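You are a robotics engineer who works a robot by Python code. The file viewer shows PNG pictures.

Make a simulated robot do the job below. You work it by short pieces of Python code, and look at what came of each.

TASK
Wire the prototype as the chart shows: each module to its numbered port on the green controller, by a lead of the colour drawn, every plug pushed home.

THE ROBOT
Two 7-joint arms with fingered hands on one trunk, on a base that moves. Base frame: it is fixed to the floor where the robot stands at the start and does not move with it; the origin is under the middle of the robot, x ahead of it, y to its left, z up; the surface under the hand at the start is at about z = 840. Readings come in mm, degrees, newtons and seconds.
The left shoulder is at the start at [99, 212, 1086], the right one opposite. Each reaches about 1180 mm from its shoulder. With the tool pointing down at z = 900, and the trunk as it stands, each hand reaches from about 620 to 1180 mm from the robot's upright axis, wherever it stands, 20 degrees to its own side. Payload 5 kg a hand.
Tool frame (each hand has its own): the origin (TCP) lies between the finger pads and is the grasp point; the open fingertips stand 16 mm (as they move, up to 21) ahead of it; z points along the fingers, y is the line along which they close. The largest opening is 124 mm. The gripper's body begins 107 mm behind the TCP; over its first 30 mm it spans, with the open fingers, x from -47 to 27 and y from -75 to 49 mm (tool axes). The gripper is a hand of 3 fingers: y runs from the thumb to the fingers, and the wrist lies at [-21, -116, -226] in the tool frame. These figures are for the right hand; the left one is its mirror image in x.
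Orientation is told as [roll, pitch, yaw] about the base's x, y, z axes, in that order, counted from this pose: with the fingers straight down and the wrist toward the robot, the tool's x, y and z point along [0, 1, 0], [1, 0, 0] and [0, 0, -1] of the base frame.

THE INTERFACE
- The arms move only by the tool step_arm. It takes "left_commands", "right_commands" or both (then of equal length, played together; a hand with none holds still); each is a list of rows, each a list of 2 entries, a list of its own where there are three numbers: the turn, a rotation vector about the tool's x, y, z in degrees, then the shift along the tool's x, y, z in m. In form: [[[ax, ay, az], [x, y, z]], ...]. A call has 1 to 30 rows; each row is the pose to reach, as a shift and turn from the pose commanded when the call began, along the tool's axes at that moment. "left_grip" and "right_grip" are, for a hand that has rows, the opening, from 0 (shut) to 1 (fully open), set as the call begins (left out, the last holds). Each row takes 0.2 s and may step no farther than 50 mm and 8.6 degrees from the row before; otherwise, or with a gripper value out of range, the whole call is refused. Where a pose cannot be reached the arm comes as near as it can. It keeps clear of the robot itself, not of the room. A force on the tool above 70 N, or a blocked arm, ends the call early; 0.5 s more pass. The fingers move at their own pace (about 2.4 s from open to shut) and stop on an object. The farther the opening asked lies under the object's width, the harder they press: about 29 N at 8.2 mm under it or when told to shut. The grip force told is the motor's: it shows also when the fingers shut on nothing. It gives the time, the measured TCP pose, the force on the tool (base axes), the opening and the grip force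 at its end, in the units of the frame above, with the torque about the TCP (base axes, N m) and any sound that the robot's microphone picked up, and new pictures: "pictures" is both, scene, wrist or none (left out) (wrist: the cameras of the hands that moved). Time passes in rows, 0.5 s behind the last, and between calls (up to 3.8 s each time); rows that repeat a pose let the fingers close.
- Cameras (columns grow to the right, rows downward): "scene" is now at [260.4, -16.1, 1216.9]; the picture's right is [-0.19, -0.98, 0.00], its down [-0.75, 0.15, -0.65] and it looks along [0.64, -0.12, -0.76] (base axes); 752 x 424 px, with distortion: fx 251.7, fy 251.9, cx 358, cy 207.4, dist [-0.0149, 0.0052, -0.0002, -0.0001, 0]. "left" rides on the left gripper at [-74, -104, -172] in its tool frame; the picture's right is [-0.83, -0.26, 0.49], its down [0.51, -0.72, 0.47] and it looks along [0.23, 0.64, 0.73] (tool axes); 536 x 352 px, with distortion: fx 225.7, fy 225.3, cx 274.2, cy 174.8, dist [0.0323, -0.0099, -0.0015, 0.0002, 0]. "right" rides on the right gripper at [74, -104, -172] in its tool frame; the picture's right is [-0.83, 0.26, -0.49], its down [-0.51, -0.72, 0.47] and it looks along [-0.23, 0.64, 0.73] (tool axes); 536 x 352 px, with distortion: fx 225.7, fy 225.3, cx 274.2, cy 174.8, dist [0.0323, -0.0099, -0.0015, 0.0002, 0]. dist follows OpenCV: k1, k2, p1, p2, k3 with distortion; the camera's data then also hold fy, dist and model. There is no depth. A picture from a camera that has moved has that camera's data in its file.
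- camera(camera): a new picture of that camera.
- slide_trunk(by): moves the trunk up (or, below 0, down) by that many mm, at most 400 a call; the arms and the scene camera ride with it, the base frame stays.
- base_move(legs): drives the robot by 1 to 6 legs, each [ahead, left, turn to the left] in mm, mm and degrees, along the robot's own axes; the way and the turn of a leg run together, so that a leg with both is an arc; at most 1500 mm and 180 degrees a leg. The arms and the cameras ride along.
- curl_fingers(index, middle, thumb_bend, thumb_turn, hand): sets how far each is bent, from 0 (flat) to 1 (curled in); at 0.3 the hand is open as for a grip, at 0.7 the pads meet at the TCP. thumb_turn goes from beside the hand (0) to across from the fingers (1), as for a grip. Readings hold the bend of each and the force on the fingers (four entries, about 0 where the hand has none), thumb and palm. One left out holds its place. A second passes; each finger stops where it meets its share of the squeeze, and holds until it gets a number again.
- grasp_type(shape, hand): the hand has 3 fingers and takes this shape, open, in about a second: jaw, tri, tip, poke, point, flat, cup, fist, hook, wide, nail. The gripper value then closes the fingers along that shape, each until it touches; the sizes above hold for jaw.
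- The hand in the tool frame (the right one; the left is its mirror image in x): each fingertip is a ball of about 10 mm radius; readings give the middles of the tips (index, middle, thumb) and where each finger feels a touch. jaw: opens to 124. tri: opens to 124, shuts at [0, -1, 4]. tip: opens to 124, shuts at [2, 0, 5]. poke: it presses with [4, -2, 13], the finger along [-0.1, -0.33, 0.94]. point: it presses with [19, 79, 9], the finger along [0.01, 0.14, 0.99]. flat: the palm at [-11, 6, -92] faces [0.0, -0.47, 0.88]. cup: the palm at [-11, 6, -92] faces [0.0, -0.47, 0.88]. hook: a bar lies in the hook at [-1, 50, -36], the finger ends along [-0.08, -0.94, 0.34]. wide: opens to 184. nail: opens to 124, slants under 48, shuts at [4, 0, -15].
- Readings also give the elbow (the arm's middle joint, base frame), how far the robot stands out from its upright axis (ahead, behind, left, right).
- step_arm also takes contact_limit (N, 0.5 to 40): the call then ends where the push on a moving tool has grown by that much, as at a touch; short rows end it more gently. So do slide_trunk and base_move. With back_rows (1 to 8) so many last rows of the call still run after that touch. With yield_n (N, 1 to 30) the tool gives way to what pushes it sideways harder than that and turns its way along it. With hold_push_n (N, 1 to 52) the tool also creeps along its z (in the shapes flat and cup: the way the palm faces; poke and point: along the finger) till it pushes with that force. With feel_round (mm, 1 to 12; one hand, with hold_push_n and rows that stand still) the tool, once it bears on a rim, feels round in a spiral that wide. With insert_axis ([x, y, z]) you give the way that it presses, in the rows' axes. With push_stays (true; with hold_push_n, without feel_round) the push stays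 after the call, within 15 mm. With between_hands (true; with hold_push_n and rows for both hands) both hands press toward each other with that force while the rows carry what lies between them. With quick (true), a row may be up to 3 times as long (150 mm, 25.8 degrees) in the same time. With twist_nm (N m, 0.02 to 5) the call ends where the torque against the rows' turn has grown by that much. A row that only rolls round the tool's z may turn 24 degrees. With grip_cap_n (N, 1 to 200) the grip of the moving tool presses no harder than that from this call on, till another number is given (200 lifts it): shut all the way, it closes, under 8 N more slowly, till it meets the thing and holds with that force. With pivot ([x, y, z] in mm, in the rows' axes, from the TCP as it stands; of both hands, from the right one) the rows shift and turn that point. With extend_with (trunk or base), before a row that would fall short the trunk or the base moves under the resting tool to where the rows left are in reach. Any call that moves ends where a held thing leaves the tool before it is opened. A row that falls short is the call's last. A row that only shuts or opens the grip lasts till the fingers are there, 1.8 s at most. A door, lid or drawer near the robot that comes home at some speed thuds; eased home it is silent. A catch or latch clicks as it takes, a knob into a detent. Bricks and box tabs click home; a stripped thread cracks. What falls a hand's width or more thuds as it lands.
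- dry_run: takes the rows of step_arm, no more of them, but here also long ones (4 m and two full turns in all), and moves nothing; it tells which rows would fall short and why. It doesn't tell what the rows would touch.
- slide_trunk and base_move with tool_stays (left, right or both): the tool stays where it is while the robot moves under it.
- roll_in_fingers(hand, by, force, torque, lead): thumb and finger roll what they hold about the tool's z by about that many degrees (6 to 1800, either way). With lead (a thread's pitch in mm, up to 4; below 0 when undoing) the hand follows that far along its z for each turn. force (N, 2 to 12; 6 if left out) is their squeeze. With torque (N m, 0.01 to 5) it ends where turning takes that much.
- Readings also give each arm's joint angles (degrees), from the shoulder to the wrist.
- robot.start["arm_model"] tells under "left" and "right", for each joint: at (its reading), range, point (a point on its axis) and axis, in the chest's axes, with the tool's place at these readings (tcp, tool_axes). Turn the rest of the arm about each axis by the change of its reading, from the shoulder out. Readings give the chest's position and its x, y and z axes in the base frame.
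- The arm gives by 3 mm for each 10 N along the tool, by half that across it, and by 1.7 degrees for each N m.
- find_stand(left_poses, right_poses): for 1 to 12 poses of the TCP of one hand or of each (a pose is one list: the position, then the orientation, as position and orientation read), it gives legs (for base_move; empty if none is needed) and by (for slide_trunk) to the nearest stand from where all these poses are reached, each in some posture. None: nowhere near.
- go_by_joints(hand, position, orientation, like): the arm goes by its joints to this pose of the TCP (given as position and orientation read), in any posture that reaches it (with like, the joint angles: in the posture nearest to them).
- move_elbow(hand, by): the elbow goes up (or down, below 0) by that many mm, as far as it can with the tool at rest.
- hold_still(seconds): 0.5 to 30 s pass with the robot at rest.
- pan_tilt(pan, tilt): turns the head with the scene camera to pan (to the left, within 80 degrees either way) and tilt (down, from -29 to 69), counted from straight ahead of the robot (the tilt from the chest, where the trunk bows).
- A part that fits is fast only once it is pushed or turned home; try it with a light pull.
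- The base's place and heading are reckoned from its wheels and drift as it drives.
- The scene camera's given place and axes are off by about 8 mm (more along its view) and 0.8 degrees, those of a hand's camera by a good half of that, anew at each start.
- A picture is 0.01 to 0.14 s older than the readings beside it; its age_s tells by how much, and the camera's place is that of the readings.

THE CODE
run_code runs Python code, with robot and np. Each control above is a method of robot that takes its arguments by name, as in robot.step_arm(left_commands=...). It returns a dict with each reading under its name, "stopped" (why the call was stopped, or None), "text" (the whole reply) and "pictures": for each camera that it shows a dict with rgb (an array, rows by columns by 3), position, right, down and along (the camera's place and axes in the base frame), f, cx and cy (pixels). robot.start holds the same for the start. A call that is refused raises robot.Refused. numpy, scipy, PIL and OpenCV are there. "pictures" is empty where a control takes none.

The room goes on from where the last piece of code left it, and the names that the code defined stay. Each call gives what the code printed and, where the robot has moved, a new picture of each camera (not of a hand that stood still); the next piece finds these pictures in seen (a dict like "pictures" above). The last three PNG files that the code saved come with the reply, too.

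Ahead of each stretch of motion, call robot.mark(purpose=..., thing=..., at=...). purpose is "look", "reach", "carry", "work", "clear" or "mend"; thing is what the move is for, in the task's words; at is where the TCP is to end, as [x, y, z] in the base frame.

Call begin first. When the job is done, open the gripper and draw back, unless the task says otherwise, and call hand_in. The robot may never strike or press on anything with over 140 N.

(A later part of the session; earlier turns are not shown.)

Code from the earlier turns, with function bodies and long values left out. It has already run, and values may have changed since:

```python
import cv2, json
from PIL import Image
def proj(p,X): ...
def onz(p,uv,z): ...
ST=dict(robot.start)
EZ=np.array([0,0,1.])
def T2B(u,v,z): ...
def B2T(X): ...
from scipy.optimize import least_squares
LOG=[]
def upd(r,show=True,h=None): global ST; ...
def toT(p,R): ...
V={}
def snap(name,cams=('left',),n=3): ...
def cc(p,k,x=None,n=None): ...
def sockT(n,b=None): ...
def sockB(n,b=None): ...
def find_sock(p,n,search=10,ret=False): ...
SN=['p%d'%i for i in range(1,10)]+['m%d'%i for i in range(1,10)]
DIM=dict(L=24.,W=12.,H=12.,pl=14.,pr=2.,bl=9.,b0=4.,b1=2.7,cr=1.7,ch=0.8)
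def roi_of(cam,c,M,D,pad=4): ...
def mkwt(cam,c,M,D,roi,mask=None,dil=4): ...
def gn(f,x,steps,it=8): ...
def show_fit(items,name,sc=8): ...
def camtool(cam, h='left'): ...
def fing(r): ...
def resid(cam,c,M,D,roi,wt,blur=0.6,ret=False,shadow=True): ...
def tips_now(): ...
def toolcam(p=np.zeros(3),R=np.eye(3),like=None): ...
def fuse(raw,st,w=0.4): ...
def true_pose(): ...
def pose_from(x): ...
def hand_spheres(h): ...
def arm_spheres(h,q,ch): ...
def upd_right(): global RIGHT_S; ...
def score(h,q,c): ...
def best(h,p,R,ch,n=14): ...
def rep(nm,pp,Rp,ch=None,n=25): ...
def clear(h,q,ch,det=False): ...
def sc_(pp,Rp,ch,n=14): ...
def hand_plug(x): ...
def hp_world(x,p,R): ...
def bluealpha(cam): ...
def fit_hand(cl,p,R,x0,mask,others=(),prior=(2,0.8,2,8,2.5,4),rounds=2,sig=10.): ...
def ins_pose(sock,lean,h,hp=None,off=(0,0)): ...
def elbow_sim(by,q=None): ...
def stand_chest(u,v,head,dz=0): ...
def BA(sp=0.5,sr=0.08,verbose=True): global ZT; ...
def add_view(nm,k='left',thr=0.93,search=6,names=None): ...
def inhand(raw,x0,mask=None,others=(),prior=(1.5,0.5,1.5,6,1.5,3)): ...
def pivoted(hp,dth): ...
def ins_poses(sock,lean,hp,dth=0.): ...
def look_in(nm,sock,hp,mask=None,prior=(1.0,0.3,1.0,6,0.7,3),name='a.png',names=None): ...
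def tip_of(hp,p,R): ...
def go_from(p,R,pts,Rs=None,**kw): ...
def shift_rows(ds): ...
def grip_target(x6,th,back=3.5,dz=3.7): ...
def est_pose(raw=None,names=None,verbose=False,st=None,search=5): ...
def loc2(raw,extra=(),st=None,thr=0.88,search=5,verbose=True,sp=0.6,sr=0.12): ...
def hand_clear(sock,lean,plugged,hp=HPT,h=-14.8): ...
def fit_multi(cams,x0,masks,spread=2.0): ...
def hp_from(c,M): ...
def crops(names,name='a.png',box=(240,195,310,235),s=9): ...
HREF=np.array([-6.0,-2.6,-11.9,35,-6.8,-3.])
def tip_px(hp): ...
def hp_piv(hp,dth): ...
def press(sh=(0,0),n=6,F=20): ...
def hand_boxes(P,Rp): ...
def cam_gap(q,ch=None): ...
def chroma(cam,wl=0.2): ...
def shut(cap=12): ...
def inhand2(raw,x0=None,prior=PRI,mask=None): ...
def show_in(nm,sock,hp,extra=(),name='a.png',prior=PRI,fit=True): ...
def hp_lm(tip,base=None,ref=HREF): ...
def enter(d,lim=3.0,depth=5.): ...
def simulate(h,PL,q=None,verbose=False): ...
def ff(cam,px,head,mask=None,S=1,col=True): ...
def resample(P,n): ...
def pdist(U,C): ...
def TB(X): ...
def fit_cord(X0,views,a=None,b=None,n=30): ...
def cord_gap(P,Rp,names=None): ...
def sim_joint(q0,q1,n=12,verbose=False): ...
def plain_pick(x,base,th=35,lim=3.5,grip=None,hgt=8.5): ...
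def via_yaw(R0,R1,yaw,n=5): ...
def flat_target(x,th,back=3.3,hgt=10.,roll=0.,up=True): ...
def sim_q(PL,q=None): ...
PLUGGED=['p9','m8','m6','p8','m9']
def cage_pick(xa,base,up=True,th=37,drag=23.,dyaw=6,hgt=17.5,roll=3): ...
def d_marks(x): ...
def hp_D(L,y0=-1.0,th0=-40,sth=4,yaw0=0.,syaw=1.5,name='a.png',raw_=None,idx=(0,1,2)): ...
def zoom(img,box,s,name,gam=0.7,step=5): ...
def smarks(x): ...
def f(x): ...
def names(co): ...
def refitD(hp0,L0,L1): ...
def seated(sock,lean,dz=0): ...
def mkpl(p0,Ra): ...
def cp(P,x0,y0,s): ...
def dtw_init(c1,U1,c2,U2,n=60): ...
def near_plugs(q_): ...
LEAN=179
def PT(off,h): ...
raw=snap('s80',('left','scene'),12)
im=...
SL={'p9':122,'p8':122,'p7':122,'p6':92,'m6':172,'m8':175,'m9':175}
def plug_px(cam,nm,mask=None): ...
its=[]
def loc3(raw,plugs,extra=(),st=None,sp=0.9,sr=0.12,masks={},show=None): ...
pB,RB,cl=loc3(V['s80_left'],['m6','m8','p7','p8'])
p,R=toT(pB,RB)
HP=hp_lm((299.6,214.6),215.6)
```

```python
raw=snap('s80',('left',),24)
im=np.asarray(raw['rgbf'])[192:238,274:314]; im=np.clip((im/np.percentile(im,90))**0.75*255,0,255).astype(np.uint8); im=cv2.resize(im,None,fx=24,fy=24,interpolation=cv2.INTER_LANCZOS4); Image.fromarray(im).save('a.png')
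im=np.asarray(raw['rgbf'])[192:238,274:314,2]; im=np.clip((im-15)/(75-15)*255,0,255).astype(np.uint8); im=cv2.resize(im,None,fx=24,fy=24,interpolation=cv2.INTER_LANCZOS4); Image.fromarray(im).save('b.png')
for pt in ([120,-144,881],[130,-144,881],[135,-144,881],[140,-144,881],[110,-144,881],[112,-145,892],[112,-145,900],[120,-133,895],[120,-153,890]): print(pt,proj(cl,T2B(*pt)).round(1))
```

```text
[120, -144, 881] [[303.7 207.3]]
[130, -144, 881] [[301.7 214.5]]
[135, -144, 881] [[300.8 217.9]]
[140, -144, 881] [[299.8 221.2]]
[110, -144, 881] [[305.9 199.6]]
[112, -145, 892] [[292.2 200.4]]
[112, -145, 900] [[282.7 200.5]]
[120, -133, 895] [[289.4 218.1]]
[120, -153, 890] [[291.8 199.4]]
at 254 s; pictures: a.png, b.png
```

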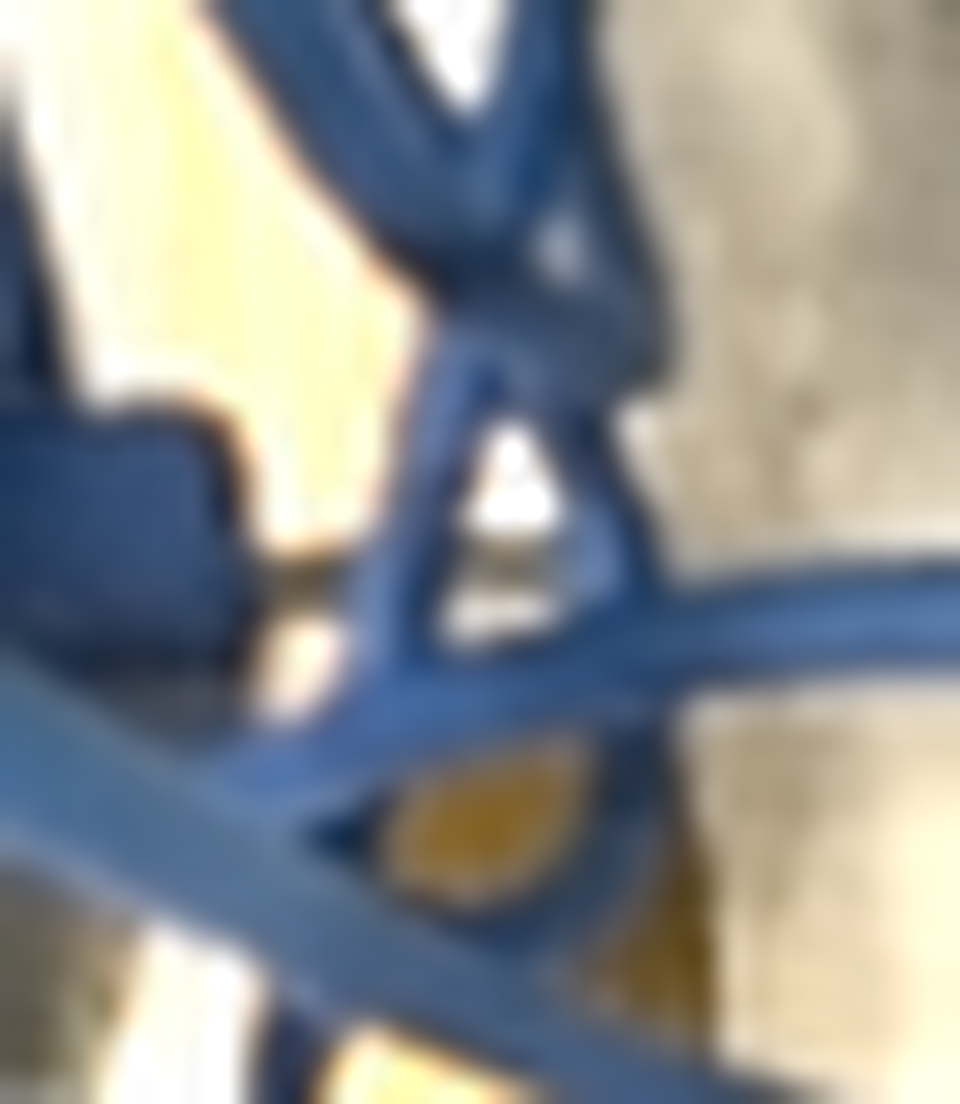

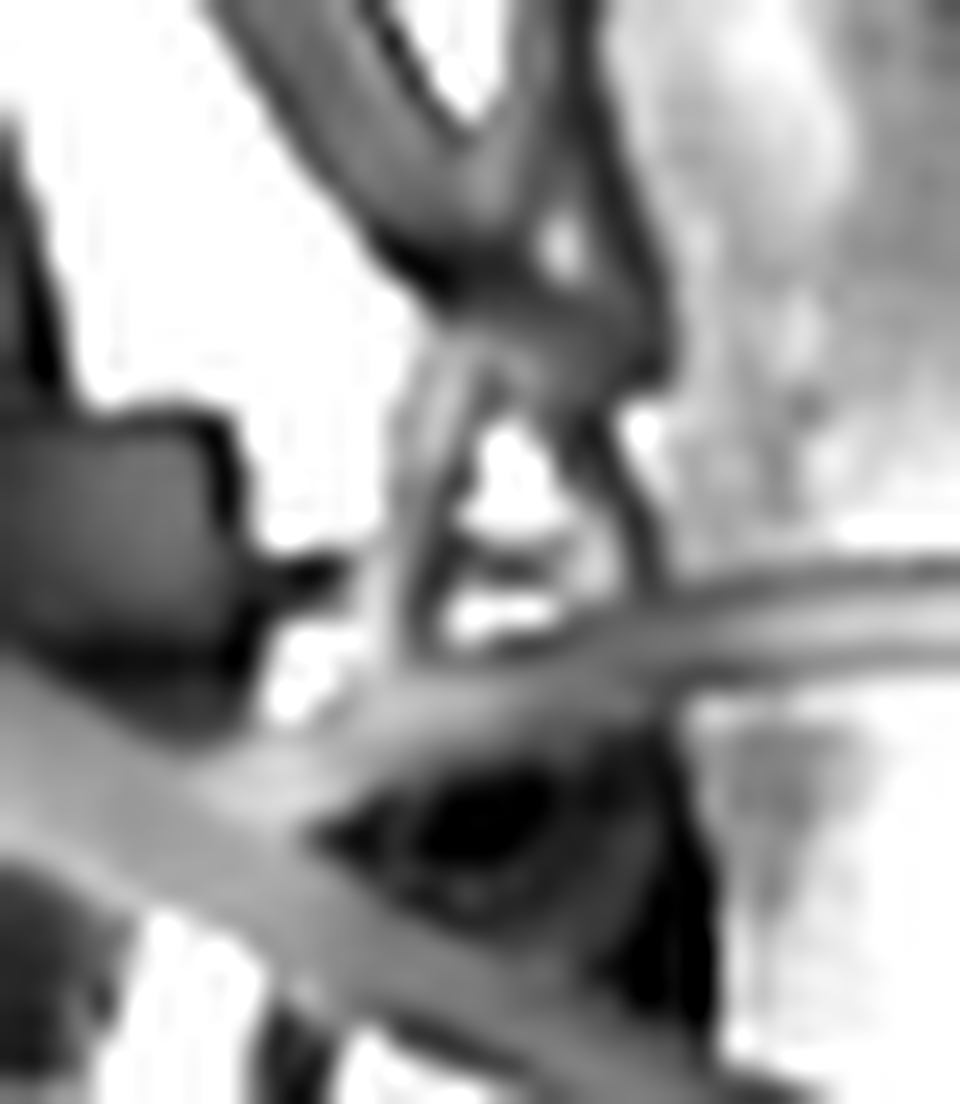

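```python
def hp_lm2(tip,boot_y,ref=HREF):
    """in-hand pose from the pixel of the pin's tip and the row of the boot (x=250), with a sideways shift of the fingers"""
    cam=cc(toolcam(like=V['s33_left']),'left'); c0,M0=hand_plug(ref)
    def mk_(x): return hp_piv(np.r_[c0+x[0]*M0[:,0]+x[1]*M0[:,2]+[0,x[3],0],ref[3:]],x[2])
    def g(x):
        c_,M_=hand_plug(mk_(x)); uv=proj(cam,[c_+27.4*M_[:,0],c_-17.5*M_[:,0]]); return np.r_[(uv[0]-tip)/0.2,(uv[1][1]-boot_y)/0.25,x[1]/0.7,x[2]/6,x[3]/1.0]
    x=least_squares(g,[0,0,0.01,0],x_scale=[1,1,3,1],method='lm').x; h=mk_(x); h[5]=ref[5]; print('lm2',x.round(1),h.round(1),g(x).round(1)); return h
hp_lm2((299.6,213.6),218.2); HP=hp_lm2((299.6,215.1),219.1)
d=tip_of(HP,p,R)-sockT('m7'); print(d.round(1),hp_world(HP,p,R)[1][:,0].round(3))
r=robot.step_arm(left_commands=shift_rows([[-d[0]*.5,-d[1]*.5,-0.5],[-d[0],-d[1],-d[2]+2.2]]),contact_limit=3.5); upd(r,True,'left'); fing(r)
raw=snap('s81',('left',),16)
pB,RB,cl=loc3(raw,['m6','m8','p7','p8']); p,R=toT(pB,RB); print((tip_of(HP,p,R)-sockT('m7')).round(1),proj(cl,sockB('m7')))
def big(names,name='a.png',box=(264,190,316,240),s=16):
    Image.fromarray(np.concatenate([zoom(V[n_+'_left'],box,s,None,gam=0.55) for n_ in names],1)).save(name)
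big(['s80','s81'])
```

```text
lm2 [ 0.3 -0.2  0.4 -0.6] [ -6.1  -3.3 -11.5  35.4  -6.8  -3. ] [-0.  -0.  -0.1 -0.3  0.1 -0.6]
lm2 [ 0.2 -0.5  1.6 -1.5] [ -5.8  -4.1 -11.3  36.6  -6.9  -3. ] [-0.  -0.1 -0.2 -0.7  0.3 -1.5]
[9.6 0.7 4. ] [-0.005 -0.068 -0.998]
left t 254.8 p [880.0, -410.1, 908.1] o [53.4, -10.9, -112.2] F [-0.3, -0.4, 0.0] w 5.4 g 5.5 q [96.1, 41.4, -75.6, 106.0, 46.5, -25.6, -30.9] elb [665.8, 211.5, 1026.8]
  | left joints allow a turn about the tool's z of: [230.0, -240.0]
   tips [[-5.9, 11.4, -13.5], [13.6, -3.0, -69.6], [-3.2, -16.6, -15.2]] ff [5.7, 0.0, 0.0, 0.0, 5.7, 0.0] T [-0.02, -0.02, 0.01] {'left_touch': [[-5.0, 3.6, -13.6], None, [-3.9, -6.8, -14.5]]}
n [-0.39  1.51 -0.74 -0.04  0.05  0.02] {'m6': [-0.0, -1.2], 'm8': [-0.3, 0.6], 'p7': [1.7, 0.3], 'p8': [-0.4, -0.3]}
[-0.4  1.7  3.3] [[302.8078832  213.72652193]]
at 255 s; pictures: scene, left, a.png
```

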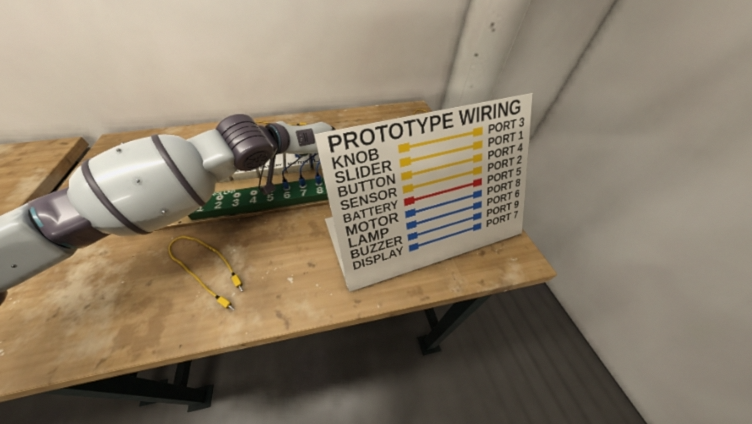

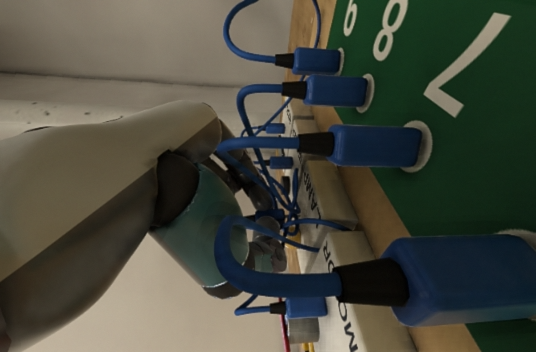

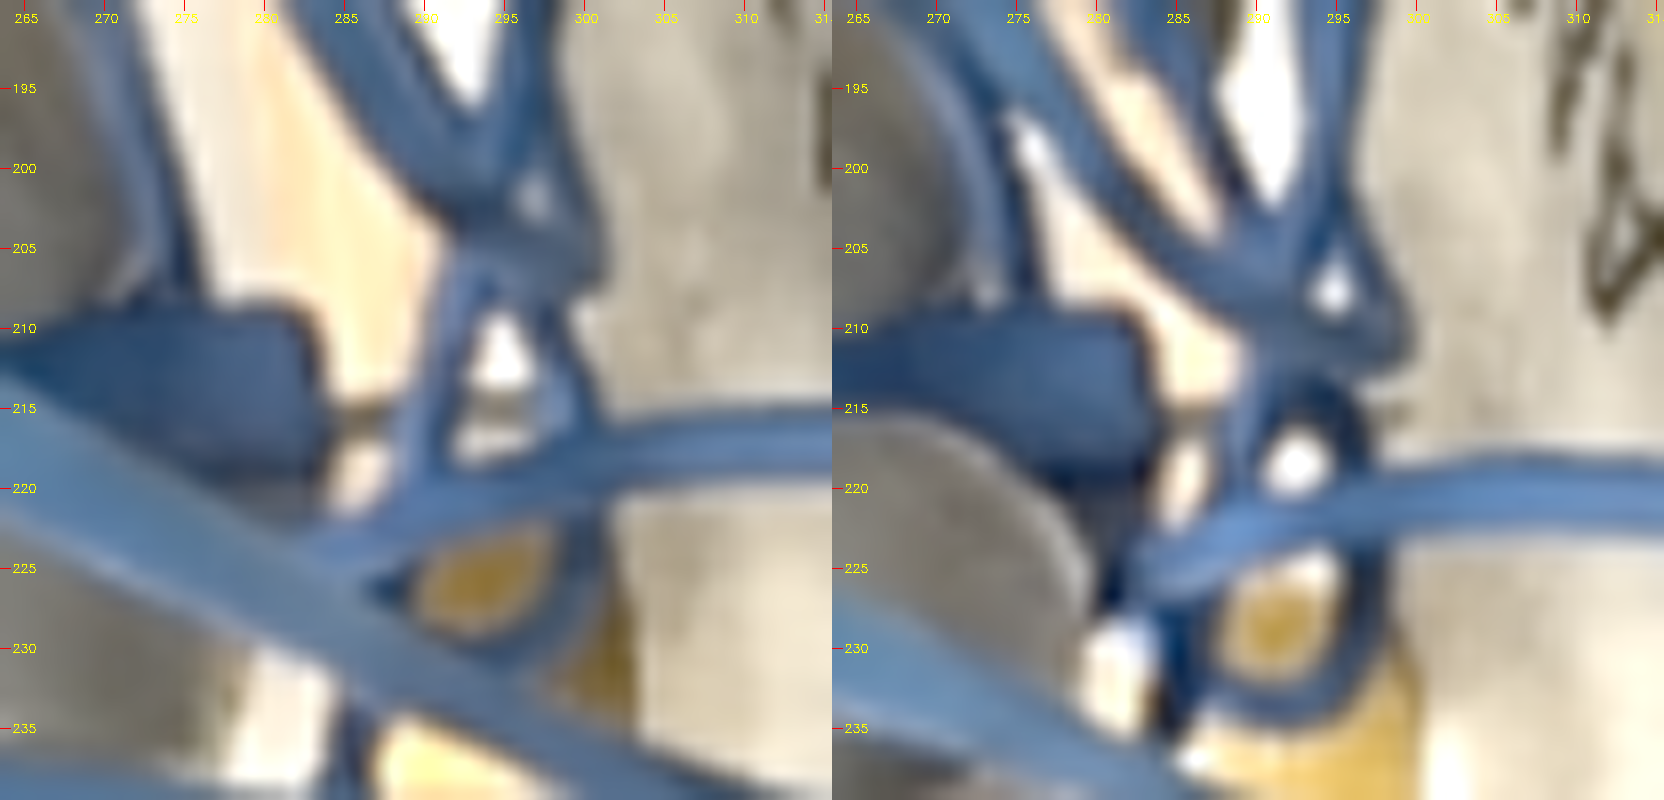

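```python
robot.mark(purpose='work',thing='cords at the LAMP socket, pushed aside',at=np.round(ST['left_position']).tolist())
rows=[[-5,-0.5,-1.0],[-15,0,-1.2],[-26,1,-1.2],[-34,2,-1.2],[-37,2,-1.2],[-32,1,-1],[-20,0,-0.7],[-8,-1.2,-0.5],[-1,-1.5,-0.5],[0.4,-1.6,-0.5]]
r=robot.step_arm(left_commands=shift_rows(rows)); upd(r,True,'left'); fing(r)
raw=snap('s82',('left','right'),16)
pB,RB,cl=loc3(raw,['m8','p7','p8']); p,R=toT(pB,RB); print((tip_of(HP,p,R)-sockT('m7')).round(1),proj(cl,sockB('m7')))
big(['s81','s82'],box=(260,175,320,245),s=13)
a1=zoom(V['s80_right'],(135,175,200,225),13,None,step=10,gam=0.9); a2=zoom(V['s82_right'],(135,175,200,225),13,None,step=10,gam=0.9); Image.fromarray(np.concatenate([a1,a2],1)).save('b.png')
```

```text
left t 257.1 p [879.6, -411.9, 908.1] o [53.4, -10.9, -112.2] F [-1.2, 0.3, 0.7] w 5.4 g 5.8 q [95.8, 41.2, -75.3, 105.9, 46.6, -25.8, -31.2] elb [665.5, 211.4, 1025.1]
  | left joints allow a turn about the tool's z of: [230.0, -240.0]
   tips [[-5.9, 11.4, -13.5], [13.6, -3.0, -69.6], [-3.2, -16.6, -15.2]] ff [5.8, 0.1, 0.0, 0.1, 5.6, 0.0] T [0.02, -0.01, 0.01] {'left_touch': [[-3.4, 4.2, -14.4], None, [-2.9, -8.0, -15.5]]}
n [-0.23  1.54 -0.44 -0.06 -0.14  0.02] {'m8': [2.1, -0.2], 'p7': [0.0, -0.3], 'p8': [-1.7, -0.1]}
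[ 0.4 -1.1  3.3] [[303.59907841 215.79713833]]
at 257 s; pictures: scene, a.png, b.png
```

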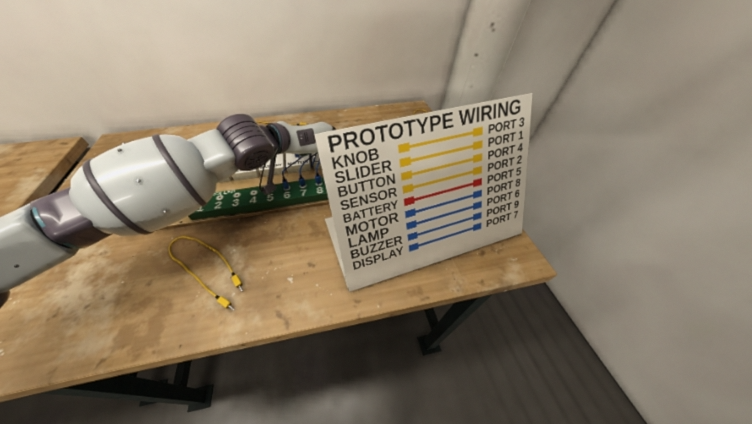

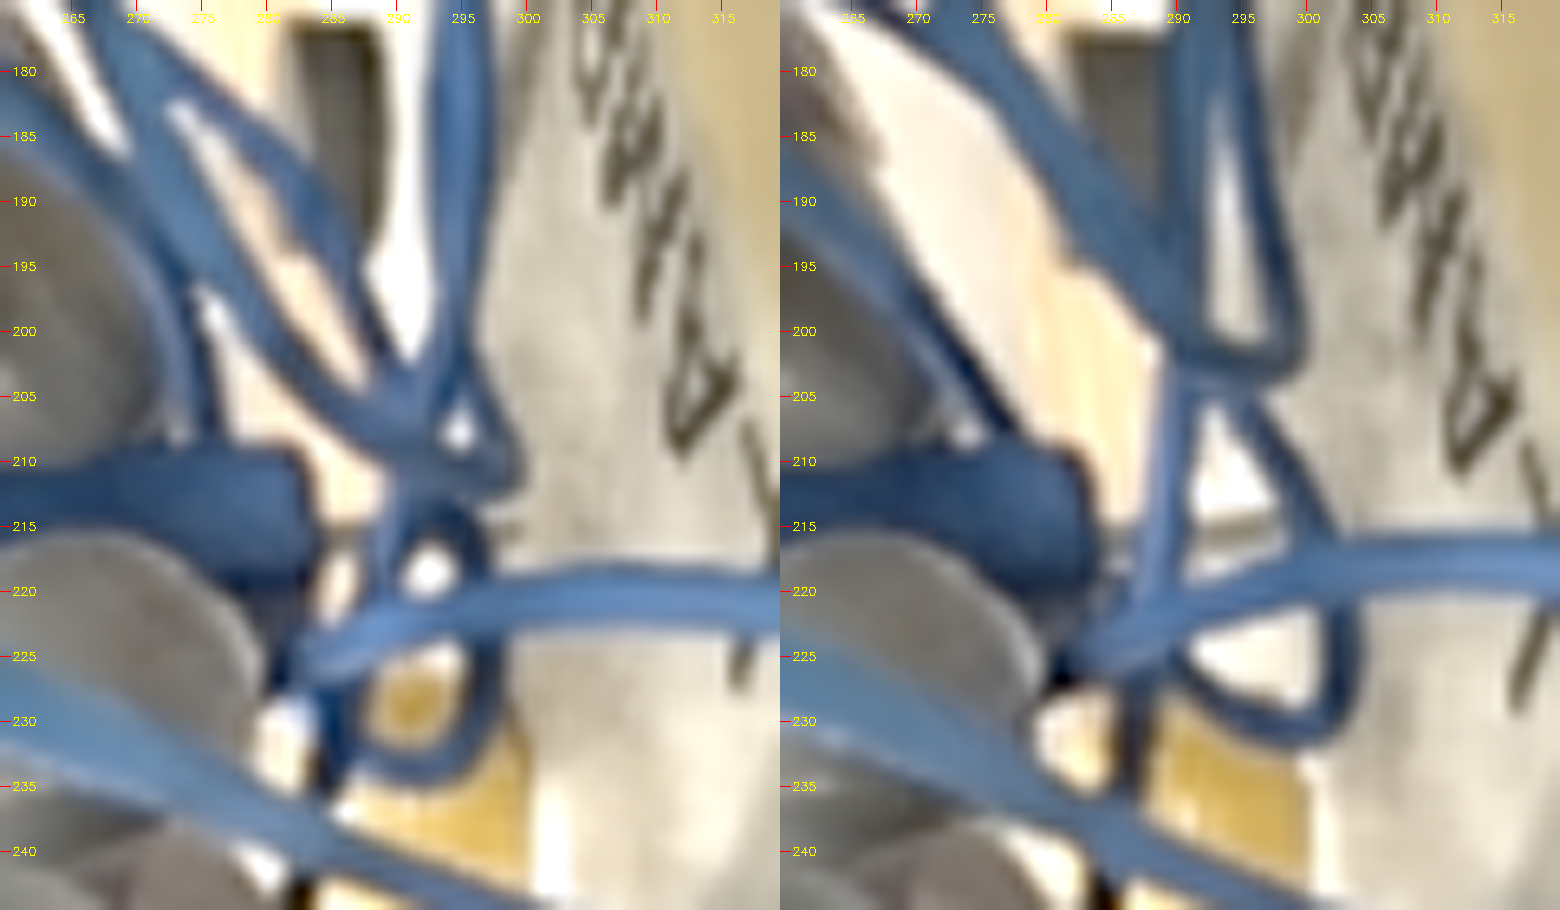

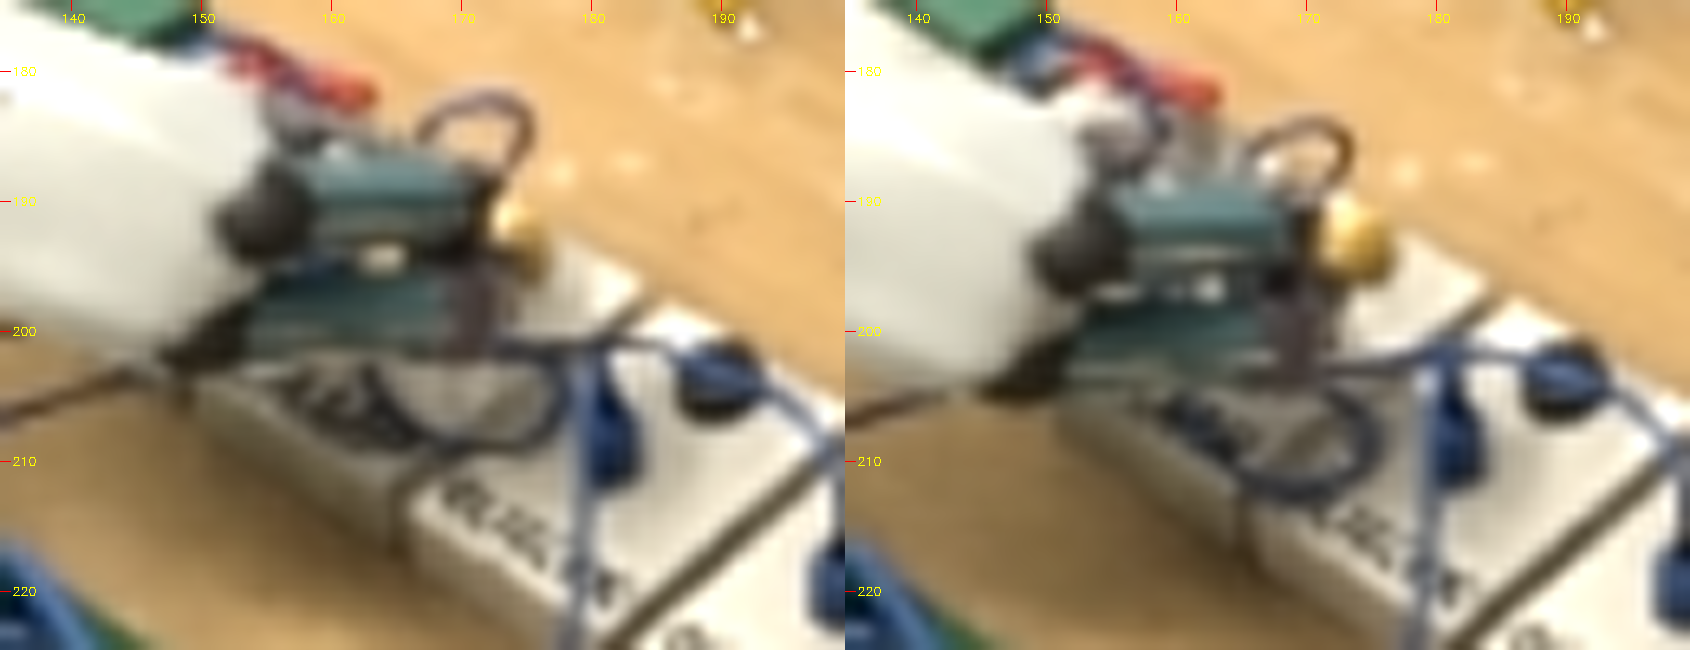

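```python
robot.mark(purpose='work',thing='blue plug into the LAMP',at=(np.array(ST['left_position'])-[0,0,20]).round().tolist())
r=robot.step_arm(left_commands=shift_rows([[-0.3,-0.1,-2],[-0.3,-0.1,-5],[-0.3,-0.1,-9]]),contact_limit=5); upd(r,True,'left'); fing(r)
raw=snap('s83',('left',),12)
pB,RB,cl=loc3(raw,['p7','p8','p9']); p,R=toT(pB,RB); print((tip_of(HP,p,R)-sockT('m7')).round(1),proj(cl,sockB('m7')))
big(['s82','s83'],box=(255,185,315,245),s=13)
```

```text
left t 258.2 p [877.8, -412.8, 900.4] o [53.4, -10.8, -112.2] F [-0.3, 1.0, 4.3] w 5.3 g 8.7 q [95.1, 41.1, -75.3, 105.7, 46.0, -25.4, -31.2] elb [663.8, 211.3, 1020.2]
  | left joints allow a turn about the tool's z of: [230.0, -250.0]
   tips [[-5.9, 11.4, -13.5], [13.6, -3.0, -69.6], [-1.5, -16.4, -17.0]] ff [6.5, 0.0, 0.0, 0.1, 7.3, 0.0] T [0.04, 0.04, 0.01] {'left_touch': [[-4.1, 4.3, -13.1], None, [-5.7, -9.4, -13.2]]}
n [ 1.13  1.69 -0.05 -0.02  0.03  0.02] {'p7': [0.2, -0.8], 'p8': [-0.9, -0.5], 'p9': [0.1, 0.3]}
[-0.6 -1.1 -5.3] [[293.73487962 216.64538613]]
at 258 s; pictures: scene, left, a.png
```

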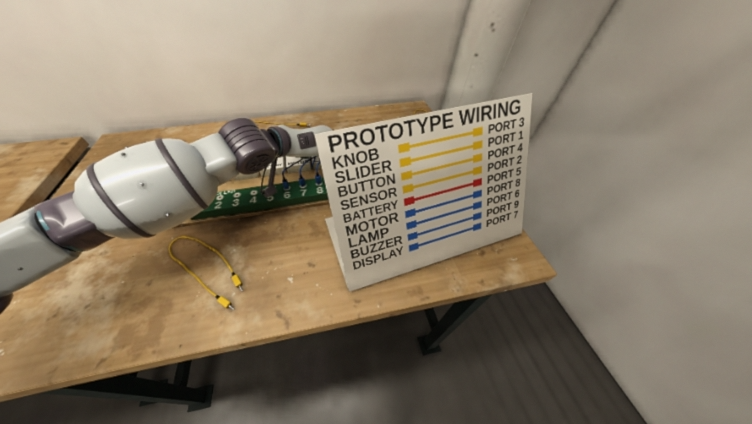

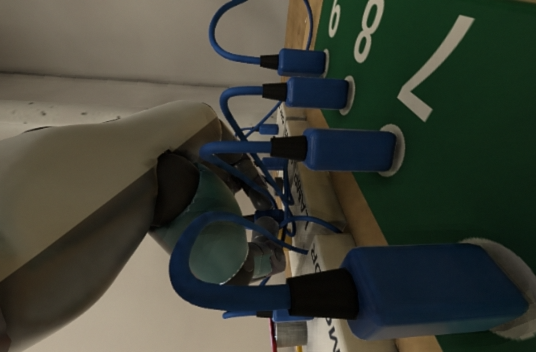

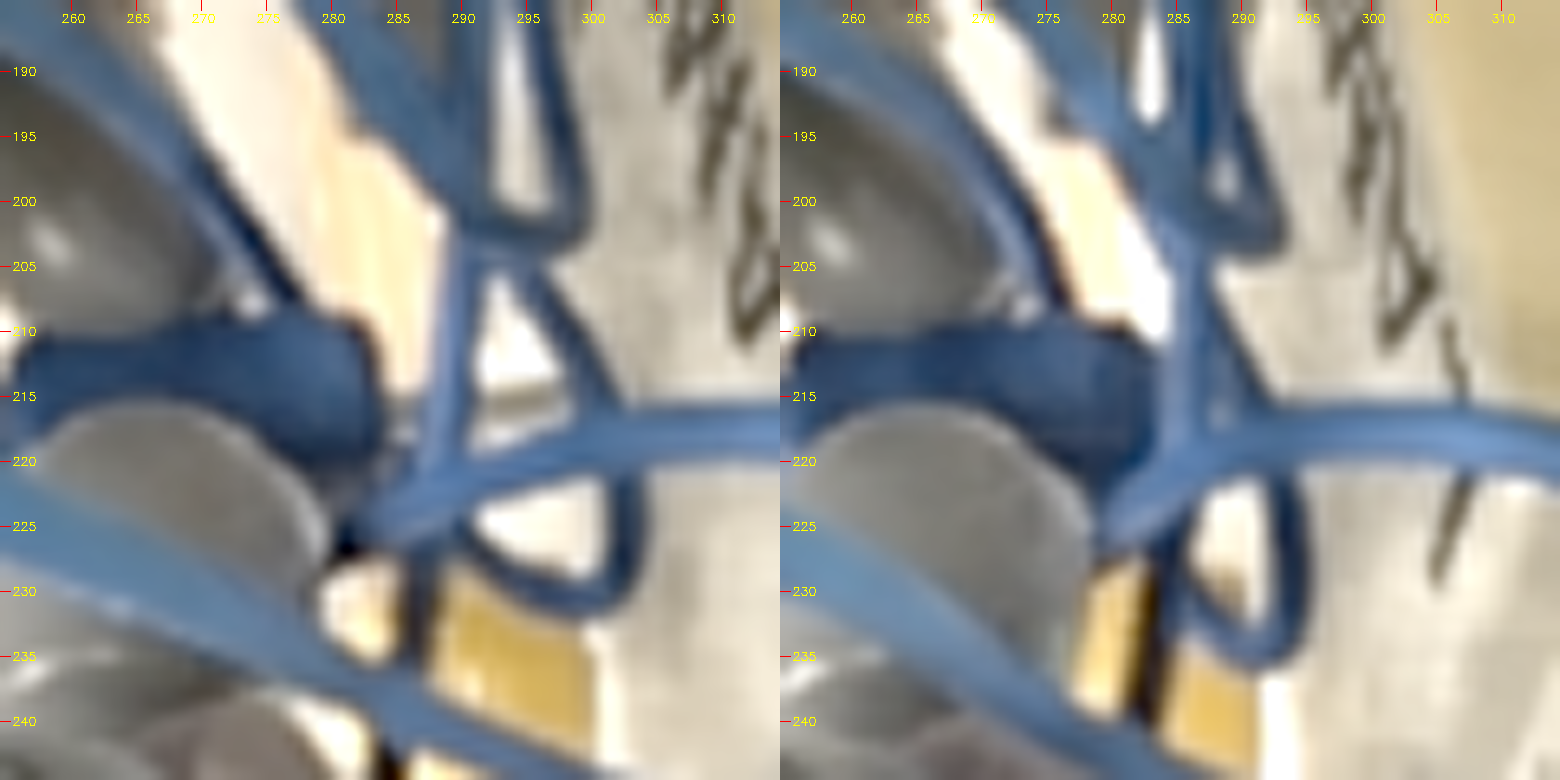

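```python
r=press(np.array([-0.8,0.8]),n=9,F=24)
raw=snap('s84',('left',),12)
pB,RB,cl=loc3(raw,['p7','p8','p9']); p,R=toT(pB,RB); print((tip_of(HP,p,R)-sockT('m7')).round(1),proj(cl,sockB('m7')))
big(['s83','s84'],box=(238,185,305,245),s=12)
show_fit([(cl,*seated('m7',LEAN,0),DIM),(cl,*seated('m7',LEAN,3),DIM)],'b.png')
```

```text
left t 260.2 p [876.9, -411.1, 887.9] o [53.9, -10.8, -112.2] F [0.8, 4.7, 23.4] w 4.4 g 29.3 q [93.7, 41.1, -75.2, 105.3, 44.8, -24.4, -31.3] elb [660.2, 212.8, 1012.4]
  | left joints allow a turn about the tool's z of: [230.0, -250.0]
   tips [[-5.9, 11.4, -13.5], [12.8, -1.9, -70.9], [1.9, -15.1, -17.5]] ff [26.3, 0.1, 0.1, 0.0, 31.3, 0.1] T [0.21, 0.21, -0.01] {'left_touch': [[-2.0, 3.9, -9.3], None, [-2.7, -8.0, -9.2]]}
n [ 0.79  1.33 -0.09 -0.01  0.02  0.01] {'p7': [0.2, -1.1], 'p8': [-0.8, -0.3], 'p9': [0.2, 0.4]}
[ -2.7  -0.2 -17.8] [[279.31497212 217.44382704]]
at 260 s; pictures: scene, left, a.png, b.png
```

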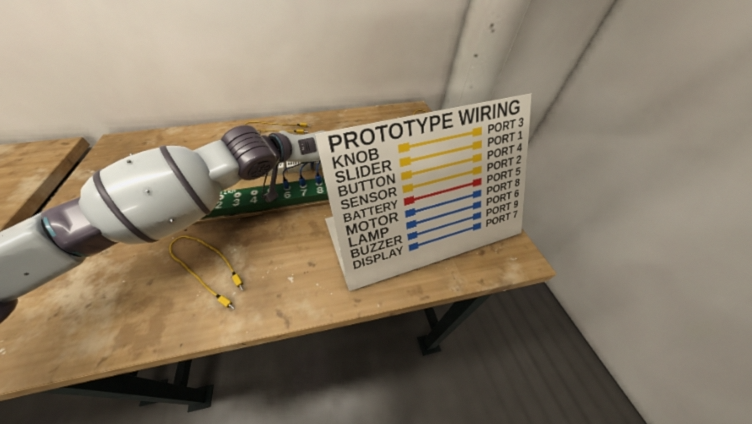

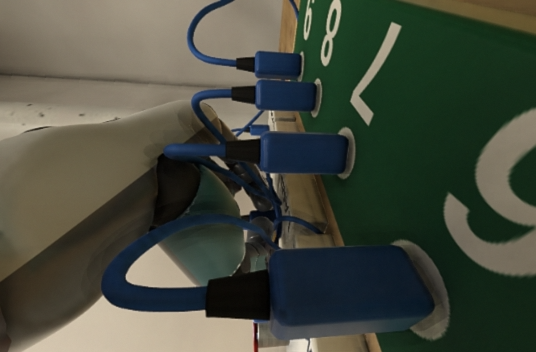

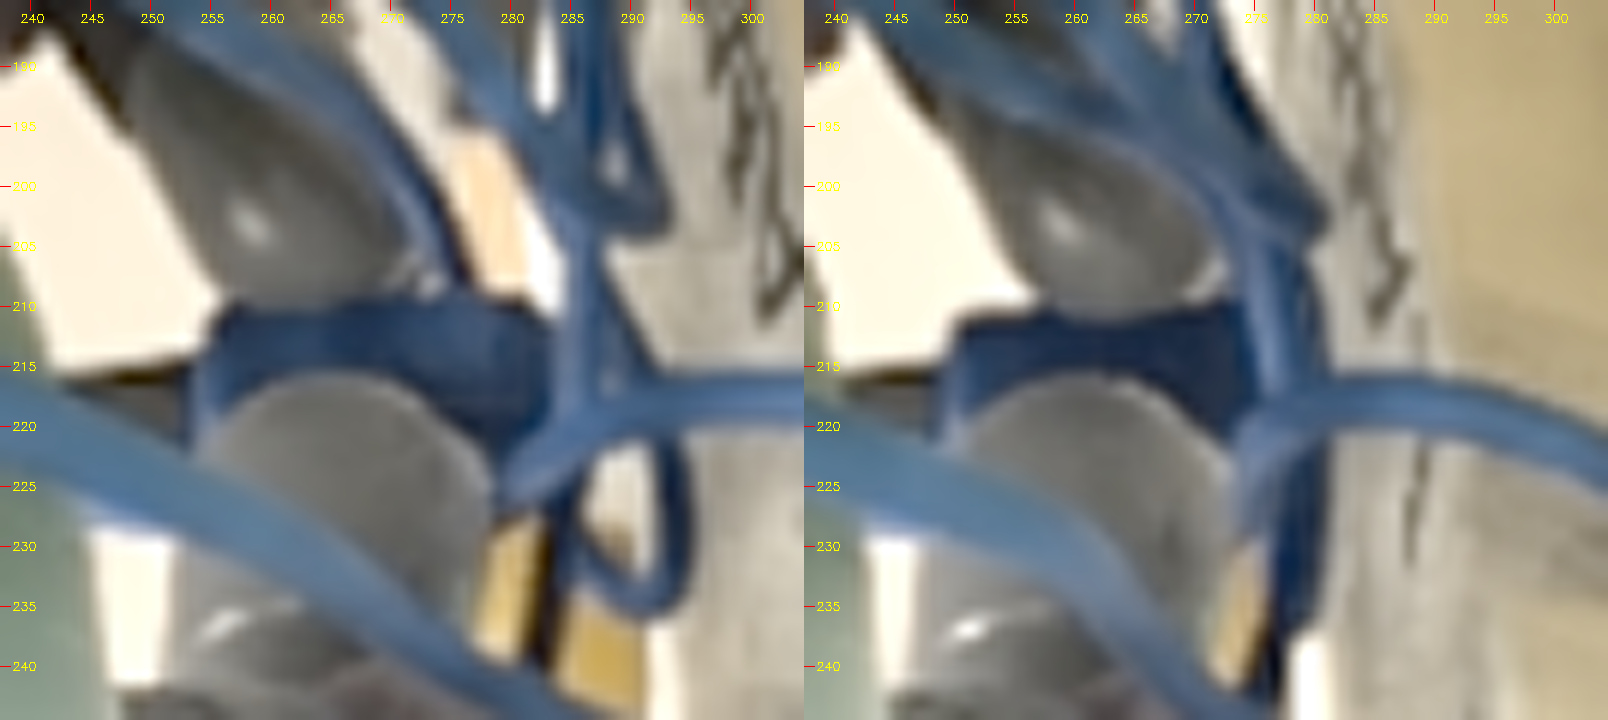

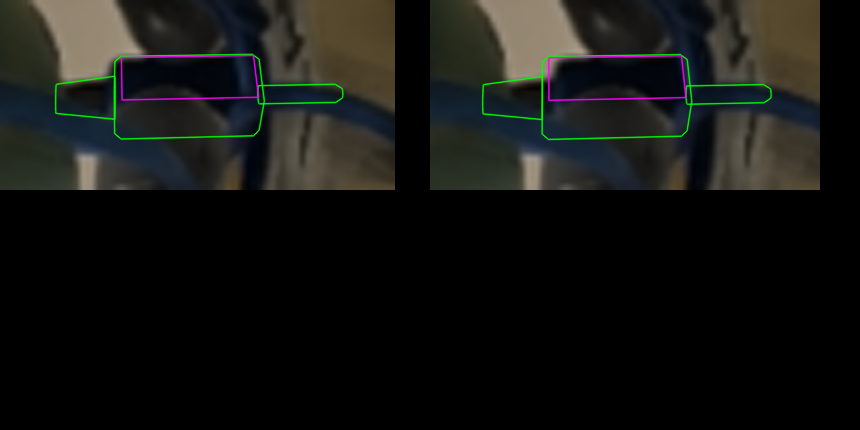

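```python
ks=[k for k in LOG[-1] if 'tip' in k or 'finger' in k or 'touch' in k or 'heard' in k or 'sound' in k]; print(ks)
for l in LOG:
    if 'left_wrist_force' in l and l['left_wrist_force'][2]>12:
        print(l['clock'],l['left_position'][2],l['left_wrist_force'],l.get('left_wrist_torque'),'snap' in l['text'],[l.get(k) for k in ks if k.startswith('left') and ('tips' in k or 'forces' in k or 'touch' in k)])
print(LOG[-1]['text'][-900:])
```

```text
['left_finger_force', 'left_finger forces', 'left_fingertips', 'left_touch', 'right_finger_force', 'right_finger forces', 'right_fingertips']
67.9 884.2 [2.3, 0.4, 17.9] None True [[28.0, 0.0, 0.0, 0.1, 28.5, 0.1], [[-5.6, 12.5, -13.3], [13.1, -2.7, -70.9], [-0.2, -12.5, -18.2]], [[-4.0, 5.7, -9.3], None, [-2.0, -6.0, -11.3]]]
85.9 888.7 [0.6, 2.2, 12.2] None True [[25.6, 0.0, 0.0, 0.0, 28.3, 0.0], [[-6.1, 11.2, -14.8], [11.6, -2.9, -71.1], [0.0, -15.1, -17.6]], [[-3.2, 3.9, -10.1], None, [-3.0, -8.2, -11.1]]]
118.4 890.4 [3.3, 1.6, 16.3] None False [[22.8, 0.0, 0.0, 0.0, 27.6, 0.0], [[-7.9, 12.4, -13.9], [12.9, -3.1, -71.3], [-0.6, -13.7, -18.5]], [[-3.1, 6.2, -8.6], None, [-1.5, -6.6, -11.2]]]
119.5 885.6 [2.9, 5.9, 20.5] None True [[26.0, 0.1, 0.1, 0.0, 30.1, 0.1], [[-7.6, 11.7, -15.1], [12.9, -3.1, -71.3], [1.0, -13.3, -18.8]], [[-2.6, 6.5, -8.8], None, [-0.2, -6.2, -11.6]]]
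144.9 886.9 [-2.5, 3.6, 15.3] None True [[24.5, 0.0, 0.0, 0.1, 28.0, 0.1], [[-6.7, 10.7, -13.9], [13.0, -2.8, -71.4], [-0.5, -14.6, -17.9]], [[-3.7, 4.9, -8.6], None, [-0.8, -7.6, -11.5]]]
152.7 885.7 [1.8, -1.5, 17.5] None False [[26.3, 0.0, 0.0, 0.0, 26.5, 0.0], [[-5.7, 10.3, -13.9], [13.5, -3.9, -69.4], [0.2, -15.5, -18.6]], [[-4.9, 4.0, -10.8], None, [-0.9, -7.5, -12.8]]]
176.5 889.6 [-2.8, 2.9, 17.0] None False [[26.9, 0.0, 0.2, 0.0, 29.7, 0.0], [[-6.5, 12.1, -13.1], [11.7, -2.2, -71.1], [1.9, -14.2, -18.0]], [[-2.1, 5.1, -9.8], None, [-1.4, -5.9, -12.1]]]
177.8 883.1 [-0.3, 1.9, 21.3] None True [[28.1, 0.0, 0.0, 0.1, 30.7, 0.0], [[-6.5, 12.1, -13.1], [11.7, -2.2, -71.1], [1.6, -12.8, -17.5]], [[-2.1, 4.7, -10.4], None, [1.3, -6.6, -12.1]]]
201.9 886.7 [1.0, 2.2, 17.4] None True [[27.5, 0.0, 0.0, 0.1, 28.7, 0.0], [[-7.0, 10.4, -13.7], [13.3, -3.5, -71.2], [0.8, -14.7, -18.8]], [[-1.3, 4.9, -8.5], None, [3.4, -7.0, -11.1]]]
231.3 878.9 [1.3, -0.9, 23.2] None True [[24.5, 14.5, 0.1, 0.0, 24.6, 0.1], [[-6.1, 13.2, -14.4], [12.8, -3.0, -71.2], [-4.7, -14.3, -16.7]], [[-0.7, 6.6, -8.0], [24.1, 26.5, -32.2], [-0.6, -6.3, -8.1]]]
260.2 887.9 [0.8, 4.7, 23.4] None False [[26.3, 0.1, 0.1, 0.0, 31.3, 0.1], [[-5.9, 11.4, -13.5], [12.8, -1.9, -70.9], [1.9, -15.1, -17.5]], [[-2.0, 3.9, -9.3], None, [-2.7, -8.0, -9.2]]]
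 212.8, 1012.4]
right_position: [526.8, -743.5, 1361.1]
right_orientation: [20.1, -10.3, -3.3]
right_wrist_force: [-0.4, -0.3, 0.1]
right_mean force: [-0.01, 0.07, -0.18]
right_ft_torque: [-0.02, 0.04, 0.02]
right_gripper_width: 123.7
right_finger_force: 0.0
right_shape: jaw
right_bend: [0.3, 0.3, 0.3, 0.97]
right_finger forces: [0.0, 0.0, 0.0, 0.0, 0.0, 0.0]
right_fingertips: [[9.3, 71.4, 3.7], [-16.4, 71.7, 5.4], [0.2, -72.2, 1.9]]
right_joint angles: [104.4, 69.4, -15.7, 98.8, -80.0, 98.1, -158.5]
right_elbow: [142.8, -835.6, 1162.4]
left joints allow a turn about the tool's z of: [230.0, -250.0]
trunk travel left (down, up): [-375.0, 189.0]
robot x, y, heading: [101.3, -127.8, -18.1]
stands out: [834.0, 280.0, 586.0, 742.0]
chest position: [160.4, -147.4, 1192.3]
chest axes: [[0.8137, -0.2683, -0.5157], [0.3128, 0.9498, -0.0006], [0.49, -0.1608, 0.8568]]
head pan, tilt: [-11.0, 49.6]
at 260 s; pictures: none, as the robot has not moved
```

```python
r=press(np.array([0.,0.]),n=6,F=33)
raw=snap('s85',('left',),12)
pB,RB,cl=loc3(raw,['p7','p8','p9']); p,R=toT(pB,RB); print((tip_of(HP,p,R)-sockT('m7')).round(1),proj(cl,[sockB('m7'),sockB('m7')+[0,0,25.2]]))
big(['s84','s85'],box=(232,185,299,245),s=12)
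```

```text
left t 261.7 p [876.6, -411.6, 885.6] o [53.9, -11.2, -112.4] F [0.7, 5.1, 30.6] w 4.1 g 29.0 q [93.4, 41.0, -75.2, 105.0, 44.8, -23.9, -31.4] elb [662.0, 213.3, 1009.9]
  | left joints allow a turn about the tool's z of: [230.0, -250.0]
   tips [[-5.9, 11.4, -13.5], [12.8, -1.9, -70.9], [2.6, -14.3, -16.5]] ff [27.3, 0.1, 0.0, 0.1, 32.1, 0.0] T [0.14, 0.33, -0.02] {'left_touch': [[-0.6, 4.1, -7.7], None, [-1.9, -7.8, -9.0]]}
n [ 0.68  1.17 -0.12 -0.    0.02  0.01] {'p7': [0.2, -1.1], 'p8': [-0.8, -0.3], 'p9': [0.2, 0.4]}
[ -2.9  -0.8 -20.6] [[276.14333275 218.12441926]
 [247.14759626 218.59890311]]
at 262 s; pictures: scene, left, a.png
```

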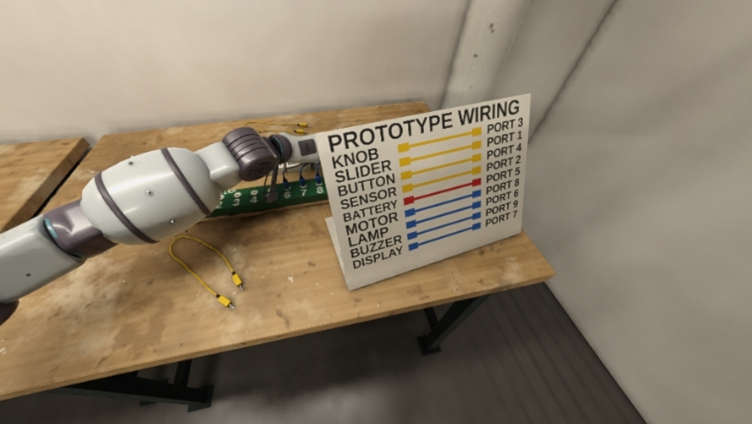

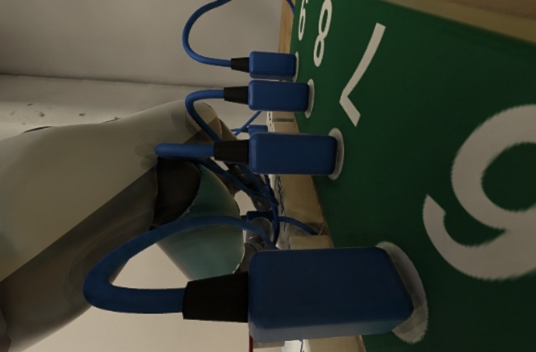

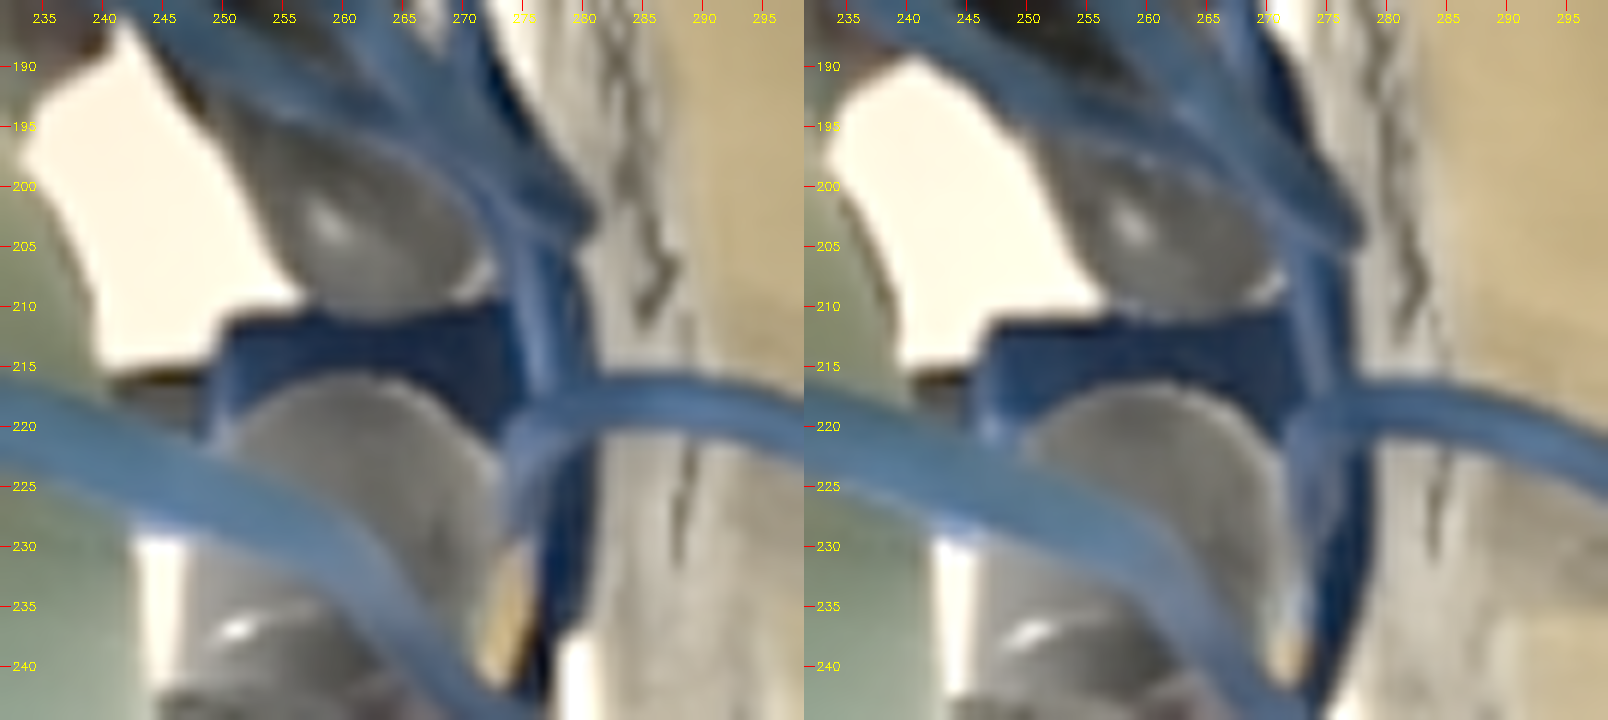

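```python
cl80=loc3(V['s80_left'],['m6','m8','p7','p8'],st=V['s80_st'])[2]
zs=sockT('m7')[2]
A_=onz(cl80,np.array([[315,201.3],[324.3,208.5],[321.8,214.5]]),zs); print([B2T(a_).round(1) for a_ in A_]); print(proj(cl,A_).round(1))
i1=zoom(V['s80_left'],(295,160,345,230),12,None,gam=0.8); i2=zoom(V['s85_left'],(262,170,312,240),12,None,gam=0.8)
Image.fromarray(np.concatenate([i1,i2],1)).save('a.png')
im=zoom(V['s85_left'],(230,110,290,170),14,None,gam=0.6)
for nm in ('m8','m9'):
    for h_ in (0,25.2,35.2): cv2.circle(im,tuple(int(t) for t in (proj(cl,sockB(nm)+[0,0,h_])[0]-[230,110]+.5)*14),4,(255,0,0),-1)
Image.fromarray(im).save('b.png')
g=np.asarray(V['s85_left']['rgbf']); print(g[212:215,241:252].mean((0,2)).round(0))
```

```text
n [ 0.77  1.69 -0.14 -0.04  0.06  0.06] {'m6': [0.4, -0.2], 'm8': [-0.4, -0.0], 'p7': [0.5, -0.3], 'p8': [-0.8, -0.0]}
[array([  96.7, -130.8,  879.1]), array([  84.8, -114.5,  879.1]), array([  91.6, -114.8,  879.1])]
[[280.4 213.6]
 [284.6 222.2]
 [283.4 227.6]]
[135. 133. 133. 133. 128.  79.  29.  13.  11.  11.  10.]
at 262 s; pictures: a.png, b.png
```

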